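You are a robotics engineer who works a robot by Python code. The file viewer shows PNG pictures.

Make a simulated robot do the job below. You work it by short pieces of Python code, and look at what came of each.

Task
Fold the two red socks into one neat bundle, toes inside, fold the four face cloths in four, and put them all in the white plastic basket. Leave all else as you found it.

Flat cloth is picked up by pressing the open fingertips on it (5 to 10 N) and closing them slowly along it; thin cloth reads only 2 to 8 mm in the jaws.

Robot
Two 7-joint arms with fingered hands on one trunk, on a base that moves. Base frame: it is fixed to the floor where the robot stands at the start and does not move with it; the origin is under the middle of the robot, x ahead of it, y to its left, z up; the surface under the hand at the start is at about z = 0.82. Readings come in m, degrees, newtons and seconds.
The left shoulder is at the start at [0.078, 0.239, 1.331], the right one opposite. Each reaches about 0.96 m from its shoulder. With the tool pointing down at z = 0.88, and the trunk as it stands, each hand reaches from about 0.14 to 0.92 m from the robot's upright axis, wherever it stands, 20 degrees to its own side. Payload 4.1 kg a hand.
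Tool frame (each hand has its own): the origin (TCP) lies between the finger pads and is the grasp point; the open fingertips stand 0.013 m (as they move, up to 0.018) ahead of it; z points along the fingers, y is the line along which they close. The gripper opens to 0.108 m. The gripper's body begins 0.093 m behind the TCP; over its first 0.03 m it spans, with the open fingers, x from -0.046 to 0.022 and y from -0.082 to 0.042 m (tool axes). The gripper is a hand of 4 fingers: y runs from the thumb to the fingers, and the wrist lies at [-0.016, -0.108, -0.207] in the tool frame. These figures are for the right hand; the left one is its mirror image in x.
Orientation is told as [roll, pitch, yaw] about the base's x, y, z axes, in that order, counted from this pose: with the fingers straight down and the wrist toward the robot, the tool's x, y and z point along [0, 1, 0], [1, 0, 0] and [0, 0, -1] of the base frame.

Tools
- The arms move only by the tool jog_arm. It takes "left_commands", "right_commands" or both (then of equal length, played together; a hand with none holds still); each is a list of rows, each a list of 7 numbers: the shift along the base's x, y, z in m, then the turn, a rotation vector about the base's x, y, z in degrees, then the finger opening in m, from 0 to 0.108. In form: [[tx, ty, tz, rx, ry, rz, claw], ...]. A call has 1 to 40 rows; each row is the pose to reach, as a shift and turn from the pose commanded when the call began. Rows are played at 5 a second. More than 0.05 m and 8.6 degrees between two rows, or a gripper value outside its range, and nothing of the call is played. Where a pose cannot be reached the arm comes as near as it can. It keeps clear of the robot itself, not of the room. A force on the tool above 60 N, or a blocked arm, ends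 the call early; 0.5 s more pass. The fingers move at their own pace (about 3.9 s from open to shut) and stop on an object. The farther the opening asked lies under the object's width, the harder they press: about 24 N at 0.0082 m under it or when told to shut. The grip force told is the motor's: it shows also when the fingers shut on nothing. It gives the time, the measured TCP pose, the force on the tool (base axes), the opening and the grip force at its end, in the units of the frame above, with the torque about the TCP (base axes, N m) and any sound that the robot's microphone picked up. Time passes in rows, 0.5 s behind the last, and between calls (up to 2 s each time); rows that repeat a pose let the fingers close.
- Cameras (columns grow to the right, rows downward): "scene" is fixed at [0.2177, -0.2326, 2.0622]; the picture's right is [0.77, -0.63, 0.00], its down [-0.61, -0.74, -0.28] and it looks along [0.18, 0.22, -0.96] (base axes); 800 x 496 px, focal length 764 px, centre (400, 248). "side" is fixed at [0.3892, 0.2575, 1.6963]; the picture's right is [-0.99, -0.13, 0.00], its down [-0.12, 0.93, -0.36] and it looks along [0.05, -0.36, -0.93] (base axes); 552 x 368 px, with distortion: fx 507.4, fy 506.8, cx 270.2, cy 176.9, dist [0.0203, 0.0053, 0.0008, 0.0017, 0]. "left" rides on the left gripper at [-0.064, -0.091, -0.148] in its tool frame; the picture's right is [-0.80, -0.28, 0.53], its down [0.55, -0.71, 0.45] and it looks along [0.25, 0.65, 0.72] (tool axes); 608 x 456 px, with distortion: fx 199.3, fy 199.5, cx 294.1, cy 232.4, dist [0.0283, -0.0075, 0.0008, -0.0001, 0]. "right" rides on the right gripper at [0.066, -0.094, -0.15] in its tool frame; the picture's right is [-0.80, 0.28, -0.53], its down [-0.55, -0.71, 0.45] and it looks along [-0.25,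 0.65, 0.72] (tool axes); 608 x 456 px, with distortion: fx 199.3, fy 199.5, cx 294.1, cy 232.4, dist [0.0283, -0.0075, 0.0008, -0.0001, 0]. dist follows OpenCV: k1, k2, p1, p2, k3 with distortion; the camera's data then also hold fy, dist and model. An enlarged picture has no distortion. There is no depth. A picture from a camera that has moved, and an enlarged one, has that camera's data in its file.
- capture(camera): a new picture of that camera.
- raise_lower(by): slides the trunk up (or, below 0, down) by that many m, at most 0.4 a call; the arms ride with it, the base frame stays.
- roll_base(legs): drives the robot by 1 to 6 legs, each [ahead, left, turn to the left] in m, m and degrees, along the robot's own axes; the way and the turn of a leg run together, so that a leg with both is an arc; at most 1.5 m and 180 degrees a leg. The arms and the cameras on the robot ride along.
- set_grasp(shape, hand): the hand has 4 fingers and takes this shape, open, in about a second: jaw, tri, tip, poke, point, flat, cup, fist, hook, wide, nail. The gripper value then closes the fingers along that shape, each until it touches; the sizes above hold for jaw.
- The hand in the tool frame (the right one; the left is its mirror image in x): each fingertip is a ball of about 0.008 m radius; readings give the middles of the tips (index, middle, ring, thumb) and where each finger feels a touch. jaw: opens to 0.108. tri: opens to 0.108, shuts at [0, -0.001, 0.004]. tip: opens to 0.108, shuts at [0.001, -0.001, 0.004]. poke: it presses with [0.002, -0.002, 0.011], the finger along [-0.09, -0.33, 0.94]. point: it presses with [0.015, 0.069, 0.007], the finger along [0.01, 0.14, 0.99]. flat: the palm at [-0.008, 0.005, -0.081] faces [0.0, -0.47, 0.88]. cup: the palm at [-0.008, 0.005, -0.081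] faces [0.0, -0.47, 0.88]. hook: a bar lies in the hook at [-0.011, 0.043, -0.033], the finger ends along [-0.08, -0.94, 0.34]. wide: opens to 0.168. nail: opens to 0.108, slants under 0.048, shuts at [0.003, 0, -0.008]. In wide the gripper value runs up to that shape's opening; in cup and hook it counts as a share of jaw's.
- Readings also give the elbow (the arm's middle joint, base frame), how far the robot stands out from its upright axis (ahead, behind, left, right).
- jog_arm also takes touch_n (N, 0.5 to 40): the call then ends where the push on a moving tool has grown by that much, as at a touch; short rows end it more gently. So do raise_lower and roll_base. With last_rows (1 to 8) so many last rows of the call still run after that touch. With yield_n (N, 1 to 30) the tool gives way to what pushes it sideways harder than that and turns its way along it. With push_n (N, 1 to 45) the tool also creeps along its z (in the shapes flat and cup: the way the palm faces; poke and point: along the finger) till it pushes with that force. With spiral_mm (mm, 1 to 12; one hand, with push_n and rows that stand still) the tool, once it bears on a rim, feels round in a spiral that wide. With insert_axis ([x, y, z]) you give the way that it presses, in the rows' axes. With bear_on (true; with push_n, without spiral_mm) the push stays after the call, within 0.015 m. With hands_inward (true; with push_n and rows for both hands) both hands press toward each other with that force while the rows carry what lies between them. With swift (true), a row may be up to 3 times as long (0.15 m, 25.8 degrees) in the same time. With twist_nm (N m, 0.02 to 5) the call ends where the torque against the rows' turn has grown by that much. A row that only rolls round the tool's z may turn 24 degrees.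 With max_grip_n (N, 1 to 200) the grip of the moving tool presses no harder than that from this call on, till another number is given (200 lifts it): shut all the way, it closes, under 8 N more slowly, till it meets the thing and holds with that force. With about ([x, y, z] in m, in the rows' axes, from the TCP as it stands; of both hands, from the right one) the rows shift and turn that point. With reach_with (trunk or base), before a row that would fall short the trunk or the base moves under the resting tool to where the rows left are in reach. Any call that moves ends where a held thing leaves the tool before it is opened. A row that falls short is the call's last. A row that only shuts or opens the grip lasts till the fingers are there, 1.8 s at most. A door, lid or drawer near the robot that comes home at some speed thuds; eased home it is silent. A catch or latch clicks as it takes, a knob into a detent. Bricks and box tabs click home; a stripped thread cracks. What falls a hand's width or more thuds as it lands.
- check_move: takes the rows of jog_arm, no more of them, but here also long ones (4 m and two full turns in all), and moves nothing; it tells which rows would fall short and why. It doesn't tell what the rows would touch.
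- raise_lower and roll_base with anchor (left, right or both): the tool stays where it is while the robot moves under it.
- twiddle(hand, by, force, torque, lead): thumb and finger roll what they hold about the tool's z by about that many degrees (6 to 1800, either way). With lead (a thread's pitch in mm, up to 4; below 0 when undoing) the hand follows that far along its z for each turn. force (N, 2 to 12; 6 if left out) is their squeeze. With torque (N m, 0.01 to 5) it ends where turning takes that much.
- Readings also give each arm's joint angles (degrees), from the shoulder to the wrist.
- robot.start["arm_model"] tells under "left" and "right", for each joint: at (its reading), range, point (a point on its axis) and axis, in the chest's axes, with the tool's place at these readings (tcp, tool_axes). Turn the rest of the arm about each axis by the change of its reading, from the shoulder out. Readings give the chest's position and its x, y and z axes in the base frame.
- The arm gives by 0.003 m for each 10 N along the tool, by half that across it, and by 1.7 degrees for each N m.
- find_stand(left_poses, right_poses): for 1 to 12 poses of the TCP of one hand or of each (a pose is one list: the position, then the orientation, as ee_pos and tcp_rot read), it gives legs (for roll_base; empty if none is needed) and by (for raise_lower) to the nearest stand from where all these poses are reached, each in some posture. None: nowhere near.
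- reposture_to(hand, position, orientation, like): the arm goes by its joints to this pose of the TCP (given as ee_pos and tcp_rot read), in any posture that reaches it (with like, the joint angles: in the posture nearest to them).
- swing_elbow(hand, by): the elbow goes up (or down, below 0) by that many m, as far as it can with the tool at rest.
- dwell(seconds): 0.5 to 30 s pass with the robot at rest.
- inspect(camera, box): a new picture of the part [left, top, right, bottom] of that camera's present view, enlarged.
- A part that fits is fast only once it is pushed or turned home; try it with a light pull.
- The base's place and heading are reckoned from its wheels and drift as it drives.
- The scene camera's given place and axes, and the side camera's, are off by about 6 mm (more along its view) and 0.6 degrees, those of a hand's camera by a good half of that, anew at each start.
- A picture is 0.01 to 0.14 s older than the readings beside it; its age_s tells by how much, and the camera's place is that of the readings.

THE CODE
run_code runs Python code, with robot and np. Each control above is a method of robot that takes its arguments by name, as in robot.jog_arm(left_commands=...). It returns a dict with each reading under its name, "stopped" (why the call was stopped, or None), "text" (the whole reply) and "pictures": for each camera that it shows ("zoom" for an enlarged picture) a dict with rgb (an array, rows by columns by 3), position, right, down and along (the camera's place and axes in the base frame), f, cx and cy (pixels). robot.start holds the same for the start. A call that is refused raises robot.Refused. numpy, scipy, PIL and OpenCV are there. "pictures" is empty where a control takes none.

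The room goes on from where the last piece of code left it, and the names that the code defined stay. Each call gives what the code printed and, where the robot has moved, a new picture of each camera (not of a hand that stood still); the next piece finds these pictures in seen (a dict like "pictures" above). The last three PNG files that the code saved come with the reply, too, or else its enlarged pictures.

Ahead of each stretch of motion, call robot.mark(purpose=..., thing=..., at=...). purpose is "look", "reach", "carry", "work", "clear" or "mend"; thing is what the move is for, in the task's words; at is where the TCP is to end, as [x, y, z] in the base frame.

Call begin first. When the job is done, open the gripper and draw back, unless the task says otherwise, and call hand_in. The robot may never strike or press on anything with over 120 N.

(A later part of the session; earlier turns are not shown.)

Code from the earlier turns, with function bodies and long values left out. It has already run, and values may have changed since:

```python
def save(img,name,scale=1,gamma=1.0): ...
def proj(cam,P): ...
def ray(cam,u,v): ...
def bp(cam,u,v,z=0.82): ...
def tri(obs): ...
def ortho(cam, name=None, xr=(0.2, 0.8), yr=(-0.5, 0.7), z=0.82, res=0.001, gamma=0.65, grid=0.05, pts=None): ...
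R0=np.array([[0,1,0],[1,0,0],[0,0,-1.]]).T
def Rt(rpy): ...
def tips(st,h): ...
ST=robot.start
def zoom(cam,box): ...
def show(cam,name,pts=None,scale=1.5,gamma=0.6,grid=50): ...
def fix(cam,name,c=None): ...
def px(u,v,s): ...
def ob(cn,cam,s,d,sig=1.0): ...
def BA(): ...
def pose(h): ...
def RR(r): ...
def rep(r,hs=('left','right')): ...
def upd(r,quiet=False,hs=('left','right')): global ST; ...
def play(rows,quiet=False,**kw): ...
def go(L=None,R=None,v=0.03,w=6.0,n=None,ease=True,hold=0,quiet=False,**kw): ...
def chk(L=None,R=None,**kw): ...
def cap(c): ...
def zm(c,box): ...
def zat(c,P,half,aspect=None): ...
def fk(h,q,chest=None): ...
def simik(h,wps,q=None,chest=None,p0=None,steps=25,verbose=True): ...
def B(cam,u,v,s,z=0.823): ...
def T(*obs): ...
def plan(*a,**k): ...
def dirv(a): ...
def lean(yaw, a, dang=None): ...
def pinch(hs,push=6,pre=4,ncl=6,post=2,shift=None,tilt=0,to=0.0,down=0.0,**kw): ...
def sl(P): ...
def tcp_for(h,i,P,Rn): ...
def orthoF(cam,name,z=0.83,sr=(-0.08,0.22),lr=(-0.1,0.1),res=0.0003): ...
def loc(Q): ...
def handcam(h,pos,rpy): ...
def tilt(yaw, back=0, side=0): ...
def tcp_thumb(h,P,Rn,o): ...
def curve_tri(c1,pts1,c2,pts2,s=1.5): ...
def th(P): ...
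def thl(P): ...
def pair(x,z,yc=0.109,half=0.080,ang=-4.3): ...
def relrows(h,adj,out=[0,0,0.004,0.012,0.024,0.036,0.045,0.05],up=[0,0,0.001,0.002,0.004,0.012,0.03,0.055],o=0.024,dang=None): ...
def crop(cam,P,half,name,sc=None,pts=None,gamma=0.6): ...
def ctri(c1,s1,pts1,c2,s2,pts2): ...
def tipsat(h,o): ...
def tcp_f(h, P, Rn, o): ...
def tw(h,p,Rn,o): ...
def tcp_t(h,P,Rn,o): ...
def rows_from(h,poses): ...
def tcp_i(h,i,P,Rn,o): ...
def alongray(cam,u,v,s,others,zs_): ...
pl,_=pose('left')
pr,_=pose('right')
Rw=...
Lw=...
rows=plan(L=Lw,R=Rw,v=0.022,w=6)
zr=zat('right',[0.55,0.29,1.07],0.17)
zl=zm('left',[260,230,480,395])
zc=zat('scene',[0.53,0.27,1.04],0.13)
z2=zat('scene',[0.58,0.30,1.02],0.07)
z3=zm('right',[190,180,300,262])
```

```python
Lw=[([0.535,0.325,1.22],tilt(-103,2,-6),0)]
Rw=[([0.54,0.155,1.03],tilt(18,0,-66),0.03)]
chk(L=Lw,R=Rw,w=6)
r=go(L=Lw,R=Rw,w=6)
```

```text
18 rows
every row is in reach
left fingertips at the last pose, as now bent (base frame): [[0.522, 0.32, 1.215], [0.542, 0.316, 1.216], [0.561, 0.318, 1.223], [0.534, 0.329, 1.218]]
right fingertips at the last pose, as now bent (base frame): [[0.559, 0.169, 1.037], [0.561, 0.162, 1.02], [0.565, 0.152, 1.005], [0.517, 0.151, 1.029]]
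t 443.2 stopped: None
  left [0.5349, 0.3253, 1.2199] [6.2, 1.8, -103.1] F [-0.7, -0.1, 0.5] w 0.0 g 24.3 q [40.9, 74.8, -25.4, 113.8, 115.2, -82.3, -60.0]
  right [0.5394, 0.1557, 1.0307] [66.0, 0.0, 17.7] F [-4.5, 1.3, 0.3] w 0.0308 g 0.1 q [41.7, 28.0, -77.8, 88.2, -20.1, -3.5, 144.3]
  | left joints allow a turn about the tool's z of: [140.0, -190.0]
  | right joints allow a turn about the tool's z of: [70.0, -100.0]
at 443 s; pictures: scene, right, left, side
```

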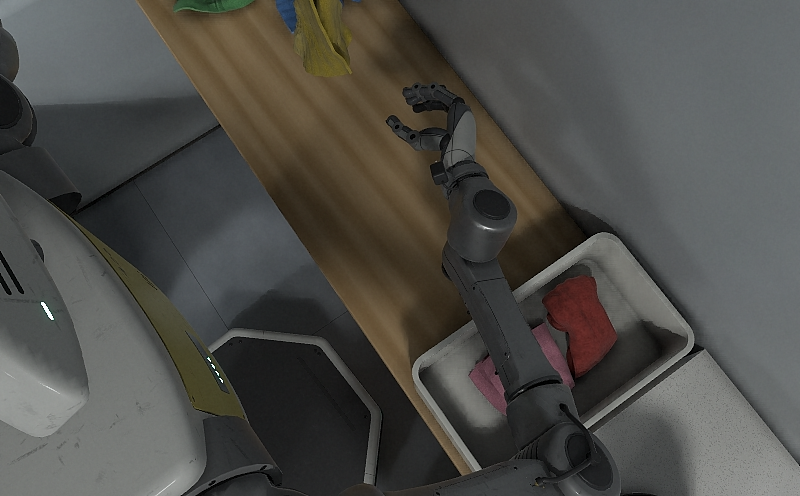

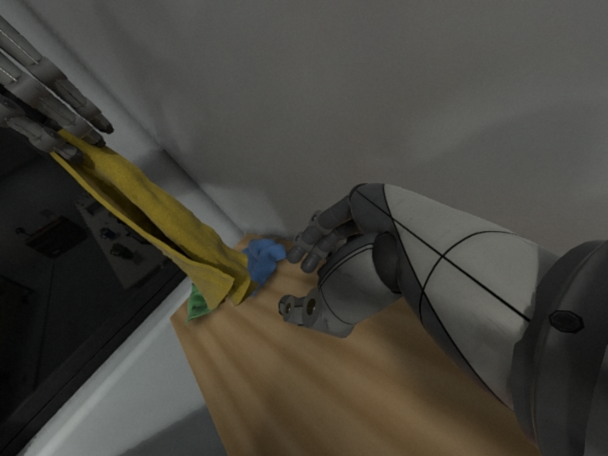

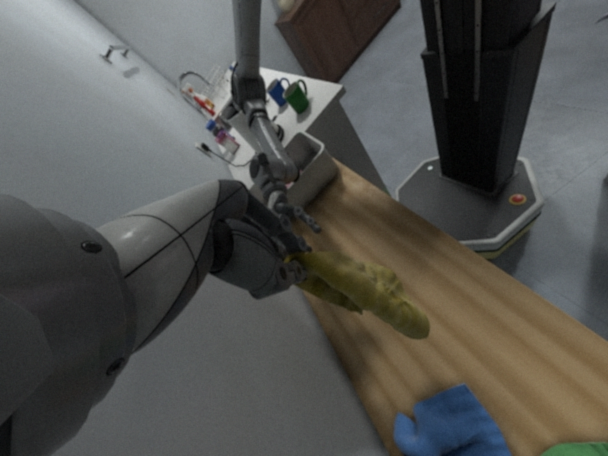

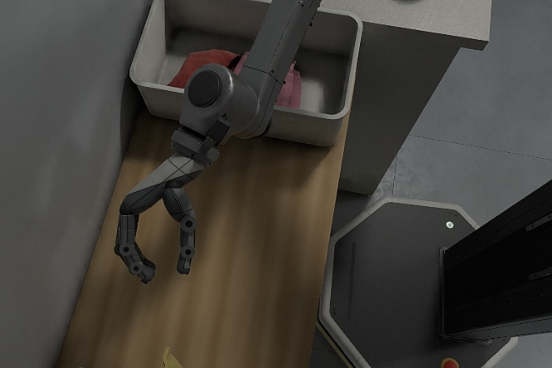

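```python
zr=zat('right',[0.52,0.27,1.04],0.09); show(zr,'a.png',scale=1.8,gamma=0.55)
zl=zm('left',[260,230,480,395]); show(zl,'b.png',scale=1.8,gamma=0.5)
zc=zat('scene',[0.52,0.26,1.02],0.10); show(zc,'c.png',scale=1.4,gamma=0.7)
```

```text
at 445 s; pictures: a.png, b.png, c.png
```

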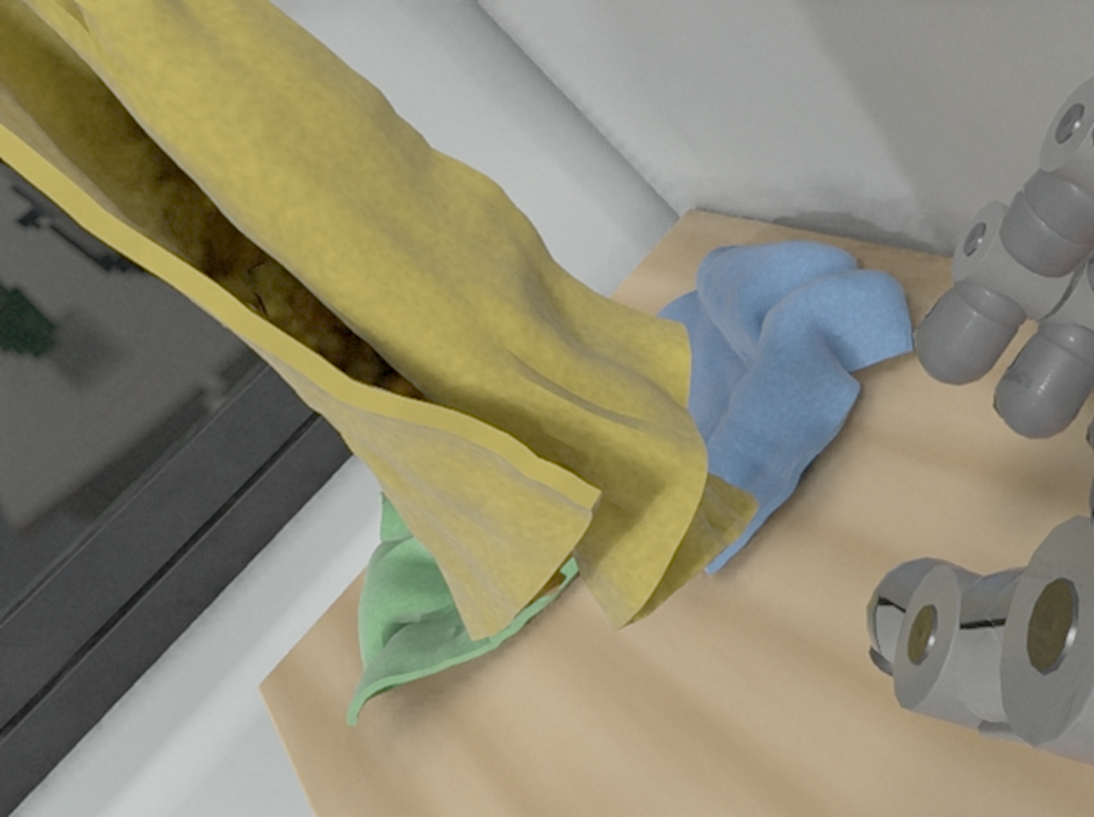

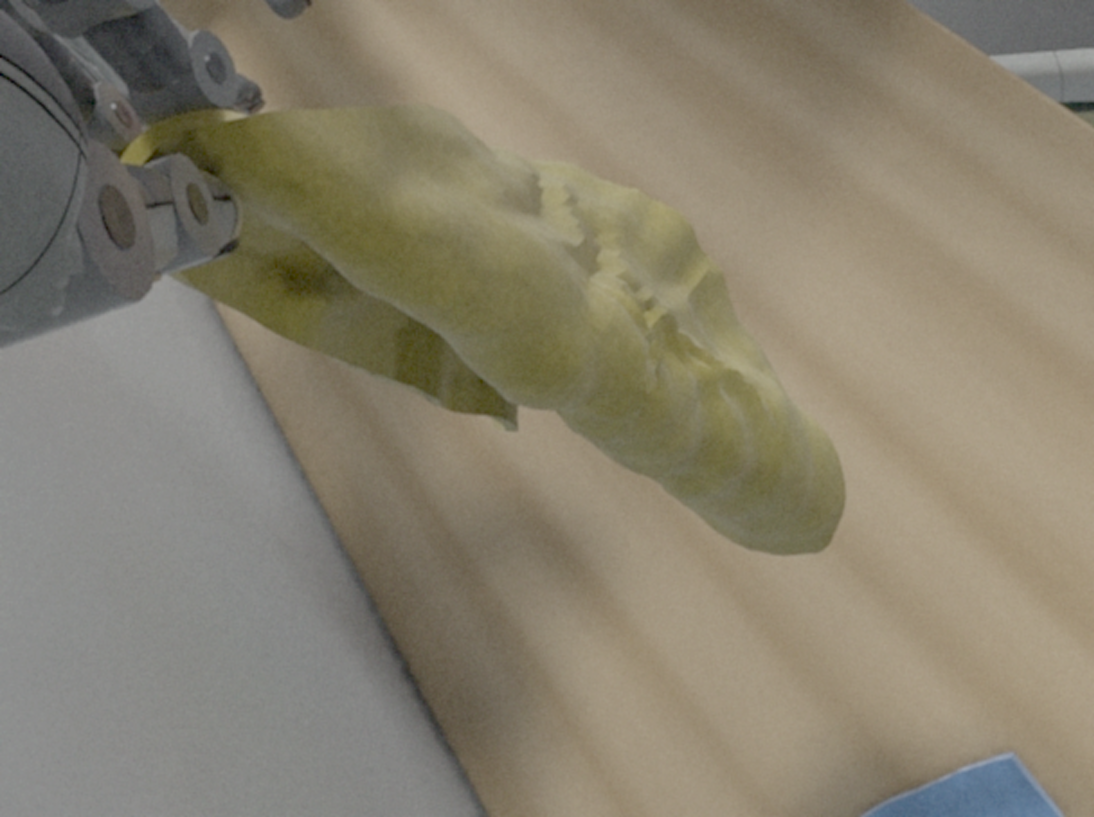

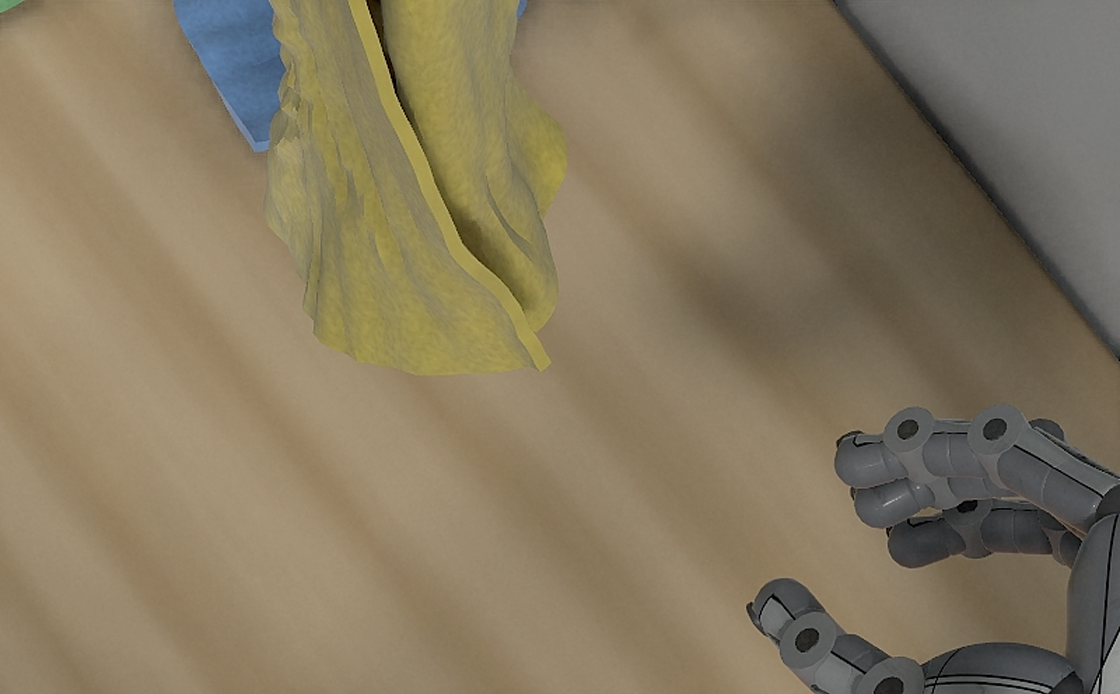

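```python
c1,e=T((zr,598,498,1.8),(zc,546,367,1.4)); print('c1',c1.round(4),e)
print('top edge'); E1=ctri(zr,1.8,[(545,468),(490,435),(420,412),(350,392),(250,328),(120,238)],zc,1.4,[(546,367),(525,330),(500,290),(462,255),(440,210),(415,145),(385,80),(358,0)])
print('low edge'); E2=ctri(zr,1.8,[(585,535),(560,570),(520,615),(480,638)],zc,1.4,[(546,367),(480,373),(420,374),(360,362),(316,335),(303,305)])
print('other',T((zr,620,628,1.8),(zc,535,335,1.4)))
ctri(zr,1.8,[(705,470),(690,520),(650,590),(620,628)],zc,1.4,[(545,225),(555,270),(555,300),(535,335)])
```

```text
c1 [0.5118 0.2558 1.0236] 0.9
top edge
(545, 468) [0.511 0.264 1.034] 0.0
(490, 435) [0.51  0.273 1.045] 0.0
(420, 412) [0.504 0.262 1.064] 0.0
(350, 392) [0.499 0.251 1.08 ] 0.0
(250, 328) [0.499 0.281 1.093] 0.0
(120, 238) [0.498 0.288 1.119] 0.1
low edge
(585, 535) [0.506 0.265 1.016] 0.2
(560, 570) [0.497 0.275 1.009] 0.1
(520, 615) [0.485 0.291 1.001] 0.0
(480, 638) [0.475 0.323 0.988] 0.0
other (array([0.5083, 0.2734, 0.9954]), np.float64(37.1))
(705, 470) [0.538 0.29  0.984] 0.1
(690, 520) [0.526 0.286 0.982] 2.3
(650, 590) [0.515 0.28  0.988] 23.9
(620, 628) [0.508 0.273 0.995] 37.1
at 445 s; pictures: none, as the robot has not moved
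```

```python
Rn=tilt(32,0,-68); Rm=Rn.as_matrix()@R0; zt=Rm[:,2]; yt=Rm[:,1]
P=np.array([0.500,0.278,1.033])-0.003*zt-0.001*yt
print(P.round(4),zt.round(2))
Rw=[(P-0.06*zt,tilt(30,0,-68),0.026),(P,Rn,0.026)]
robot.mark(purpose='reach',thing='yellow face cloth (second corner)',at=P.round(3).tolist())
r=go(R=Rw,v=0.018)
print(tips(ST,'right').round(4))
zr=zm('right',[180,200,380,350]); show(zr,'a.png',scale=1.8,gamma=0.55)
zc=zat('scene',[0.505,0.27,1.03],0.06); show(zc,'c.png',scale=1.4,gamma=0.7)
```

```text
[0.5006 0.2751 1.0341] [-0.49  0.79 -0.37]
t 447.2 stopped: None
  right [0.5006, 0.2751, 1.0333] [68.1, 0.0, 32.2] F [-3.4, -1.7, 1.3] w 0.0255 g 0.1 q [50.2, 13.3, -84.0, 73.3, -13.4, 7.8, 140.9]
  | right joints allow a turn about the tool's z of: [60.0, -60.0]
[[0.5135 0.2931 1.0393]
 [0.5185 0.2859 1.0229]
 [0.5249 0.2774 1.0073]
 [0.4813 0.266  1.0317]]
at 449 s; pictures: scene, right, side, a.png, c.png
```

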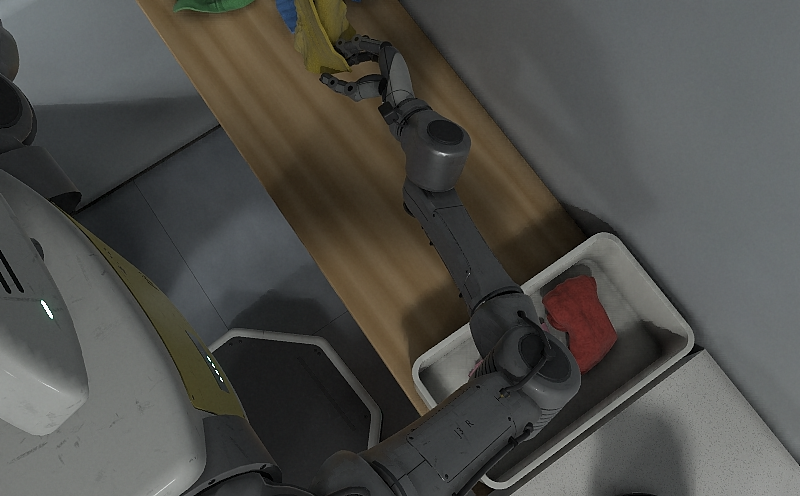

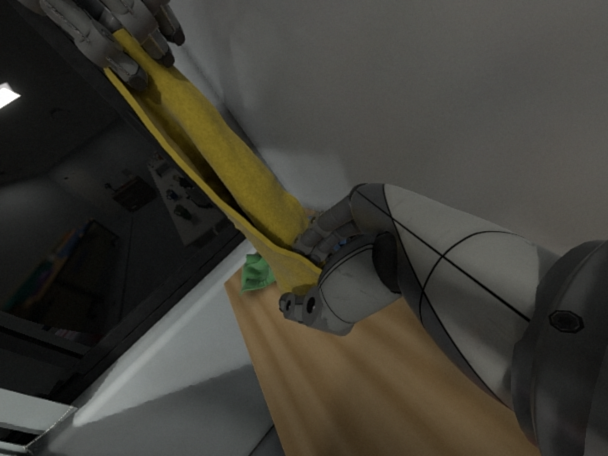

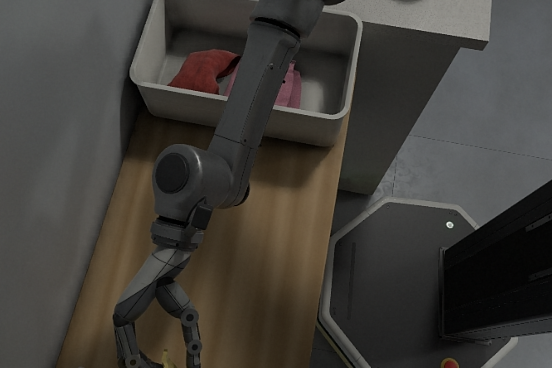

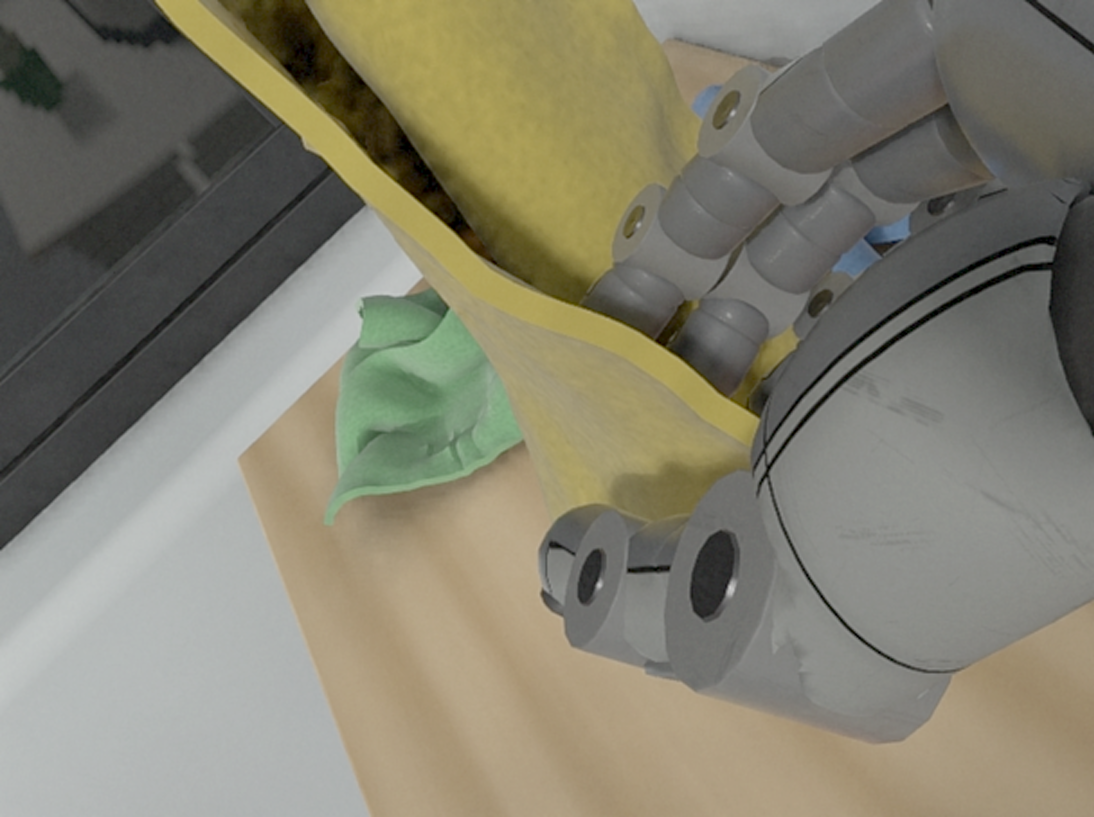

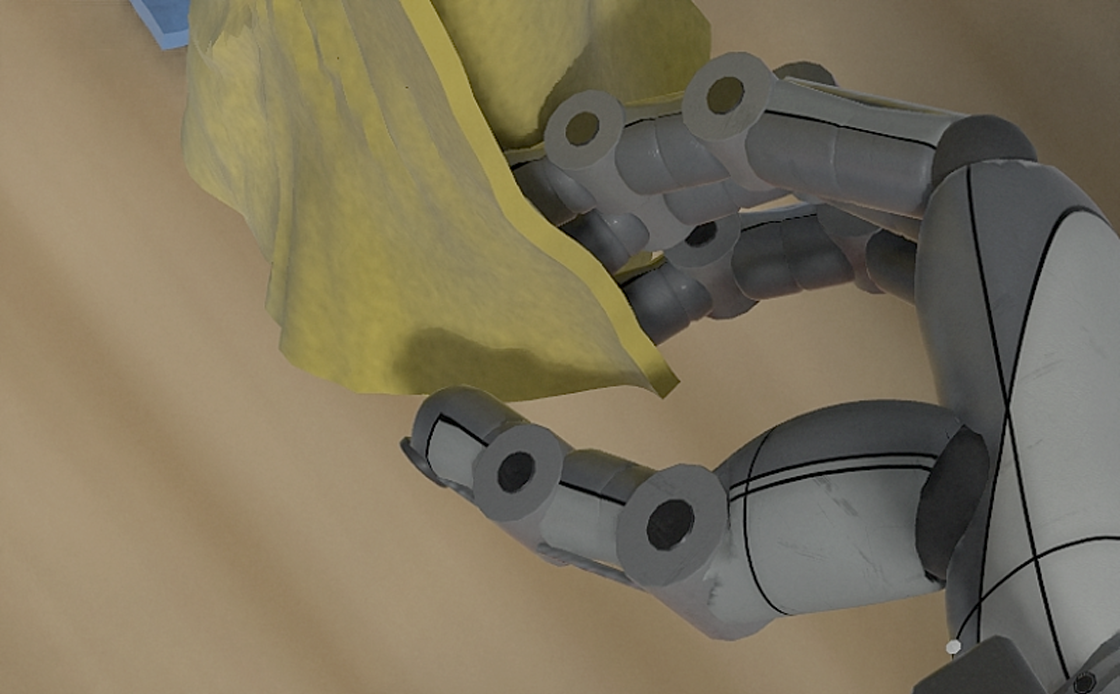

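```python
rows=np.array([np.r_[0,0,0,0,0,0,o] for o in (0.018,0.010,0.004,0,0,0)])
r=play({'right':rows})
pl,_=pose('left'); pr,_=pose('right'); print('dist',np.linalg.norm(pl-pr))
def arcpair(c,ang,half): 
    u=np.array([0,np.cos(np.radians(ang)),np.sin(np.radians(ang))]); return np.array(c)+half*u,np.array(c)-half*u
a1=arcpair([0.53,0.315,1.13],50,0.092); a2=arcpair([0.545,0.328,1.115],20,0.095); a3=arcpair([0.552,0.335,1.10],0,0.099)
Lw=[(a1[0],tilt(-72,2,0),0),(a2[0],tilt(-40,0,4),0),(a3[0],tilt(-16,0,5),0)]
Rw=[(a1[1],tilt(27,0,-46),0),(a2[1],tilt(21,0,-22),0),(a3[1],tilt(16,0,-5),0)]
chk(L=Lw,R=Rw,v=0.02,w=6)
rows=plan(L=Lw,R=Rw,v=0.02,w=6)
print(np.linalg.norm(pl+rows['left'][:,:3]-pr-rows['right'][:,:3],axis=1).round(3))
```

```text
t 451.9 stopped: None
  right [0.5009, 0.2749, 1.0335] [68.0, 0.0, 32.2] F [-3.1, -1.5, 1.6] w 0.0042 g 24.0 q [50.2, 13.3, -84.0, 73.4, -13.4, 7.7, 140.9]
  | left_mean force: [-0.55, -0.12, 0.68]
  | right_mean force: [-3.29, -1.63, 1.37]
  | right joints allow a turn about the tool's z of: [60.0, -60.0]
dist 0.1959863770775917
17 rows
every row is in reach
left fingertips at the last pose, as now bent (base frame): [[0.555, 0.419, 1.098], [0.56, 0.442, 1.096], [0.559, 0.459, 1.098], [0.548, 0.432, 1.099]]
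right fingertips at the last pose, as now bent (base frame): [[0.559, 0.247, 1.098], [0.561, 0.229, 1.097], [0.565, 0.211, 1.098], [0.548, 0.237, 1.1]]
[0.195 0.192 0.189 0.186 0.185 0.184 0.184 0.185 0.185 0.187 0.189 0.19  0.191 0.193 0.195 0.197 0.198]
at 452 s; pictures: scene, right, side
```

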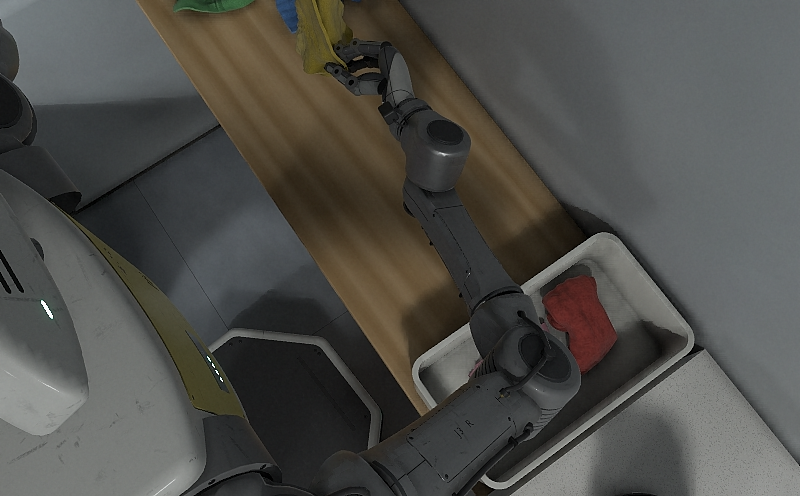

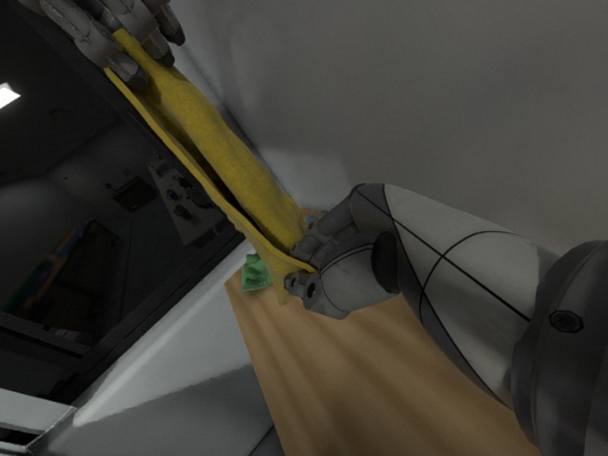

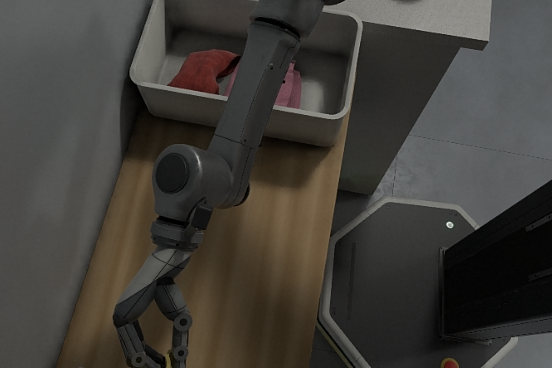

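```python
robot.mark(purpose='work',thing='yellow face cloth (spread and fold in half)',at=[0.486,0.236,0.846])
r=play(rows)
rc=cap('right'); lc=cap('left')
zr=zm('right',[20,100,380,370]); show(zr,'a.png',scale=1.8,gamma=0.55)
zl=zm('left',[230,100,590,370]); show(zl,'b.png',scale=1.8,gamma=0.5)
zc=zat('scene',[0.54,0.33,0.97],0.16); show(zc,'c.png',scale=1.4,gamma=0.7)
```

```text
t 455.9 stopped: None
  left [0.5521, 0.4334, 1.1001] [-4.9, -0.2, -16.1] F [0.2, 0.2, 1.4] w 0.0 g 24.1 q [12.8, 84.3, -29.9, 120.3, 62.4, -41.9, 30.5]
  right [0.5517, 0.2358, 1.1008] [5.3, 0.0, 15.9] F [0.3, -0.9, -1.7] w 0.0014 g 24.2 q [111.3, 5.6, -118.8, 98.9, 49.2, -46.4, 130.5]
  | left joints allow a turn about the tool's z of: [200.0, -140.0]
  | right joints allow a turn about the tool's z of: [20.0, -130.0]
at 458 s; pictures: scene, right, left, side, a.png, b.png, c.png
```

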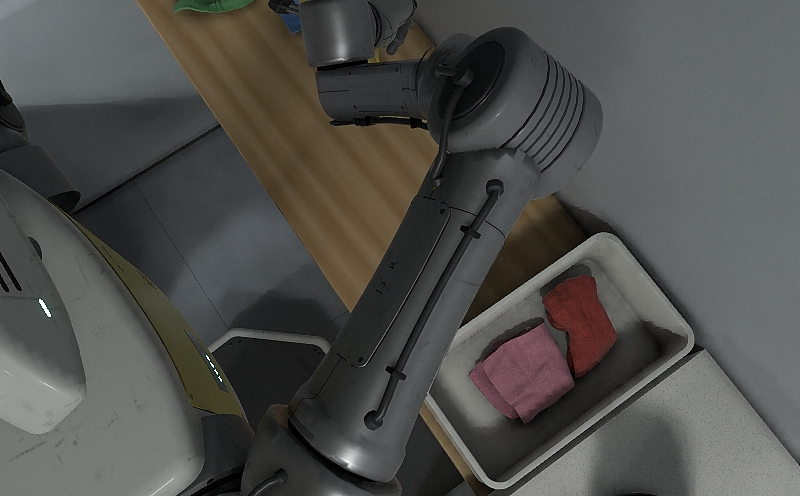

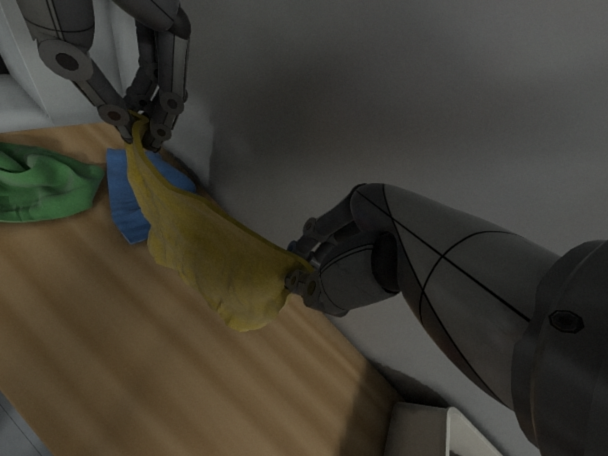

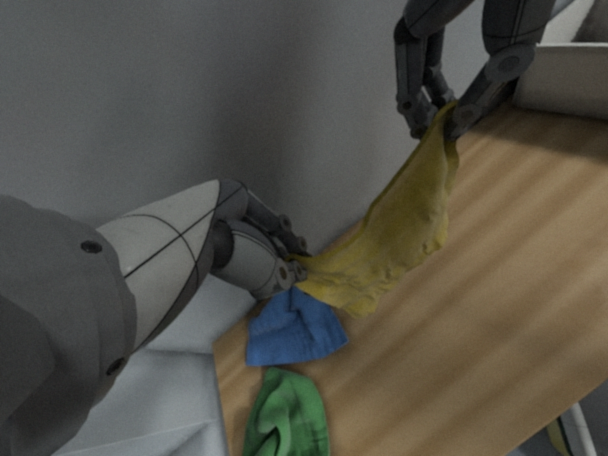

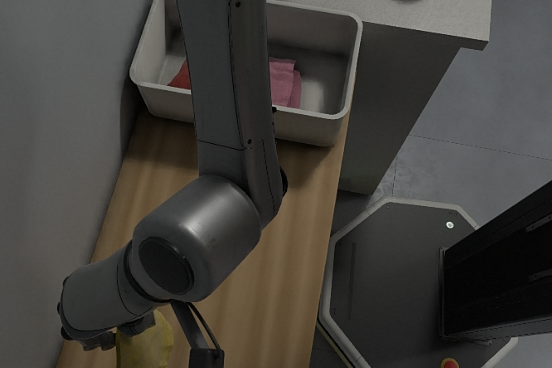

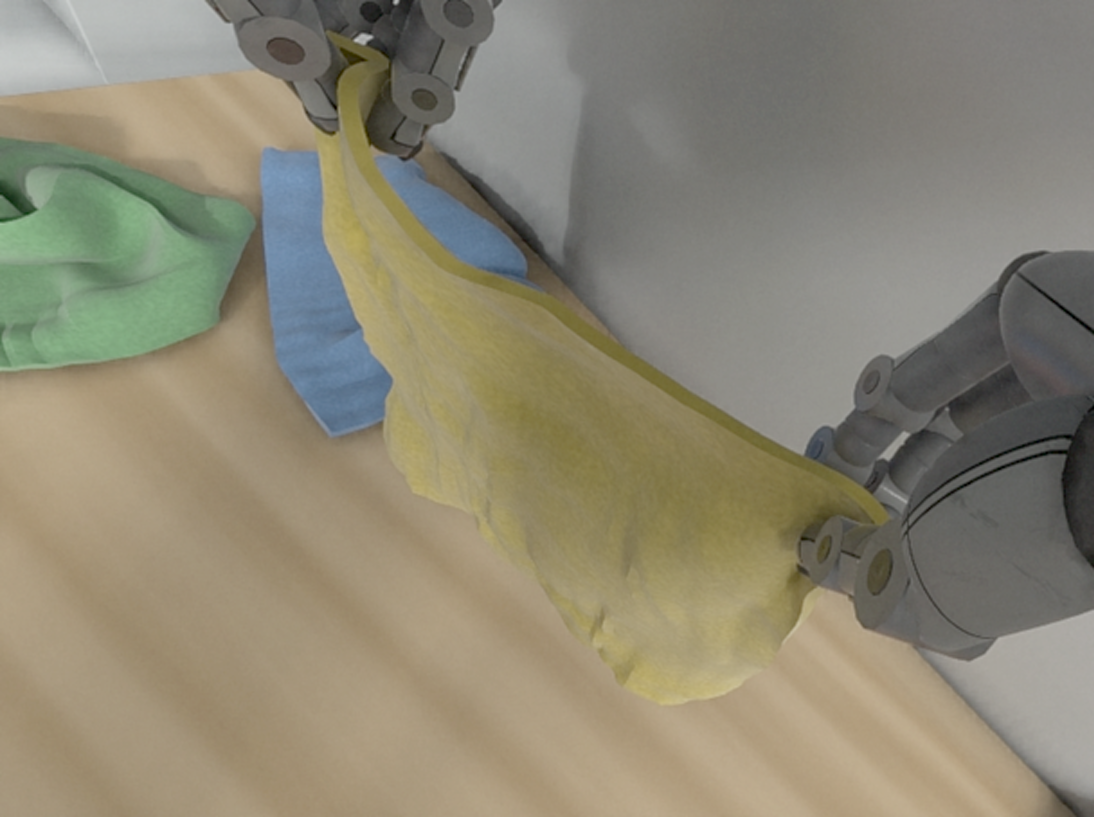

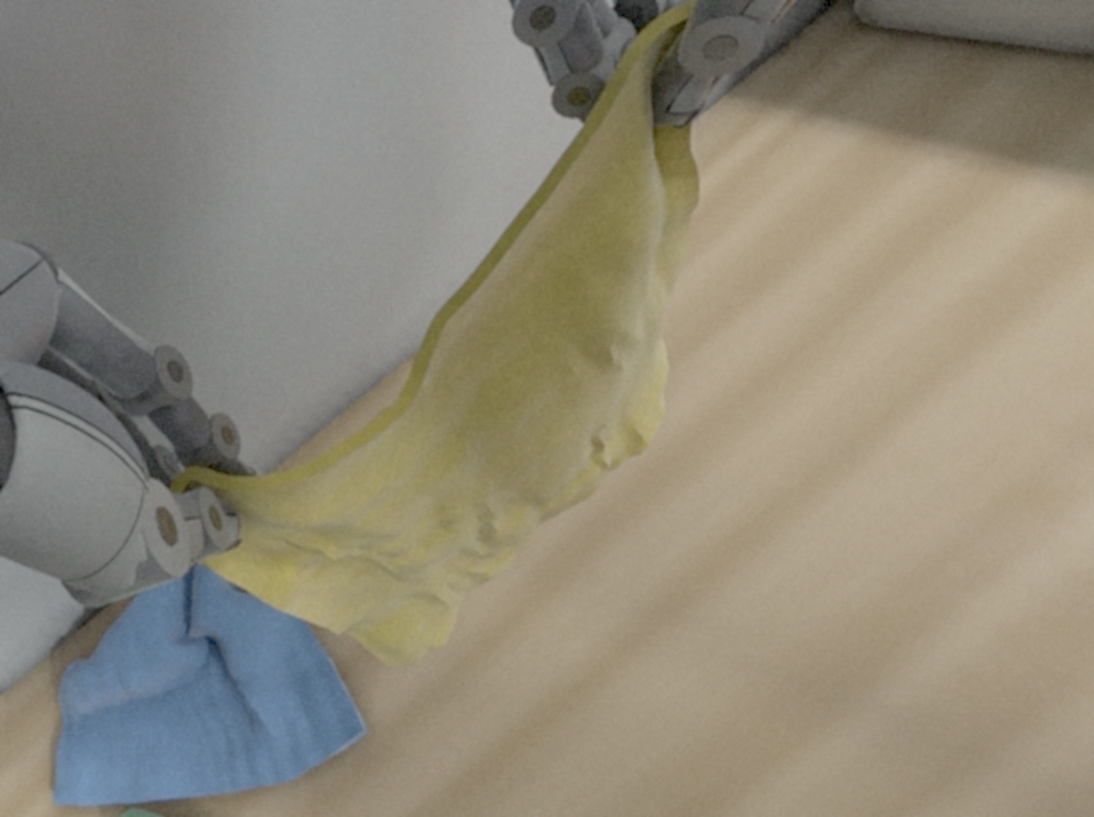

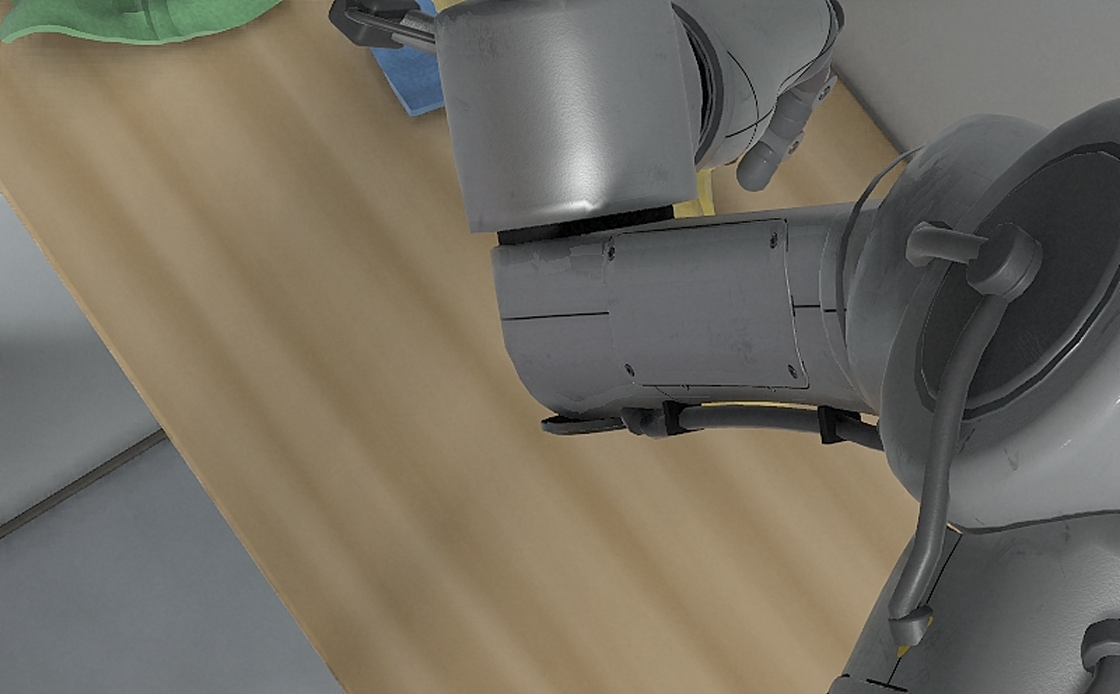

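```python
YC=0.333; HALF=0.102
def wp(seq,RL,RRr):
    L=[];R=[]
    for x,z in seq:
        a,b=pair(x,z,YC,HALF,0); L.append((a,RL,0)); R.append((b,RRr,0))
    return L,R
RL_=tilt(-17,0,5); RR_=tilt(19,0,-5)
Lw,Rw=wp([(0.52,1.075),(0.49,1.035),(0.435,0.988),(0.385,0.944)],RL_,RR_)
chk(L=Lw,R=Rw,v=0.014)
simik('left',[(w[0],w[1]) for w in Lw]); simik('right',[(w[0],w[1]) for w in Rw])
```

```text
18 rows
every row is in reach
left fingertips at the last pose, as now bent (base frame): [[0.387, 0.421, 0.941], [0.393, 0.443, 0.939], [0.393, 0.461, 0.942], [0.381, 0.434, 0.943]]
right fingertips at the last pose, as now bent (base frame): [[0.39, 0.245, 0.941], [0.395, 0.225, 0.939], [0.397, 0.206, 0.942], [0.382, 0.233, 0.943]]
left [0.52  0.435 1.075] err 0.000 q [  7.  85. -29. 122.  59. -38.  31.] elbow [0.118 0.622 1.368] wrist [0.426 0.499 1.28 ]
left [0.49  0.435 1.035] err 0.000 q [ -1.  83. -29. 123.  51. -34.  33.] elbow [0.095 0.621 1.349] wrist [0.396 0.499 1.24 ]
left [0.435 0.435 0.988] err 0.000 q [-13.  79. -26. 124.  40. -30.  36.] elbow [0.05  0.617 1.327] wrist [0.341 0.499 1.193]
left [0.385 0.435 0.944] err 0.000 q [-22.  74. -24. 123.  31. -27.  35.] elbow [0.006 0.606 1.302] wrist [0.291 0.499 1.149]
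right [0.52  0.231 1.075] err 0.000 q [ 108.    5. -120.  101.   43.  -48.  133.] elbow [ 0.445 -0.092  1.506] wrist [0.429 0.163 1.28 ]
right [0.49  0.231 1.035] err 0.000 q [ 104.    2. -121.  102.   38.  -52.  138.] elbow [ 0.446 -0.083  1.472] wrist [0.399 0.163 1.24 ]
right [0.435 0.231 0.988] err 0.000 q [  99.   -3. -123.  103.   33.  -58.  144.] elbow [ 0.439 -0.064  1.429] wrist [0.344 0.163 1.193]
right [0.385 0.231 0.944] err 0.000 q [  94.   -9. -126.  103.   30.  -64.  148.] elbow [ 0.425 -0.044  1.385] wrist [0.294 0.163 1.149]
at 458 s; pictures: scene, side
```

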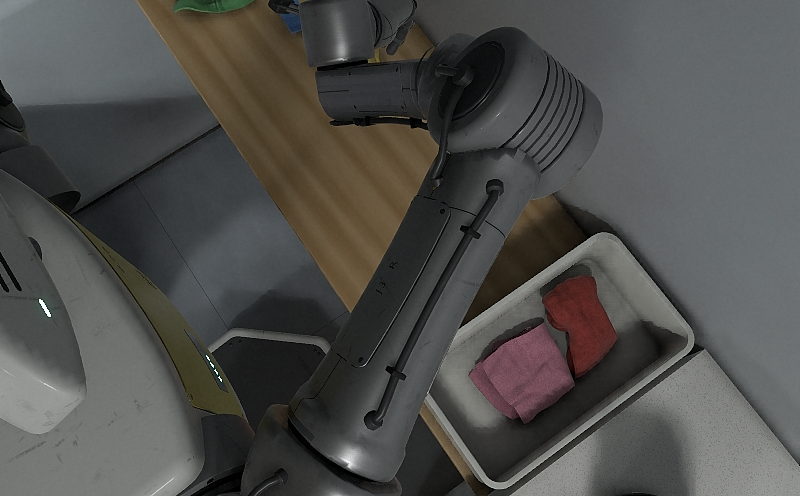

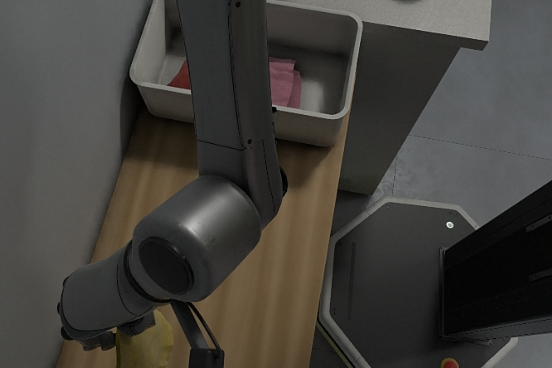

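```python
r=go(L=Lw,R=Rw,v=0.014)
rc=cap('right'); lc=cap('left')
zr=zm('right',[20,60,400,345]); show(zr,'a.png',scale=1.8,gamma=0.55)
zl=zm('left',[210,60,590,345]); show(zl,'b.png',scale=1.8,gamma=0.5)
zc=zat('scene',[0.46,0.33,0.85],0.17); show(zc,'c.png',scale=1.4,gamma=0.7)
```

```text
t 461.6 stopped: None
  left [0.3845, 0.4352, 0.9444] [-5.2, 0.4, -16.9] F [-0.2, 1.0, 1.3] w 0.0 g 23.6 q [-22.6, 74.7, -24.2, 123.1, 31.7, -27.0, 35.1]
  right [0.3844, 0.2311, 0.9433] [5.1, 0.1, 19.1] F [-0.9, 0.7, 0.5] w 0.0014 g 23.6 q [75.0, -1.8, -113.8, 102.2, 22.8, -76.2, 127.3]
  | left joints allow a turn about the tool's z of: [20.0, -110.0]
  | right joints allow a turn about the tool's z of: [60.0, -150.0]
at 462 s; pictures: scene, right, left, side, a.png, b.png, c.png
```

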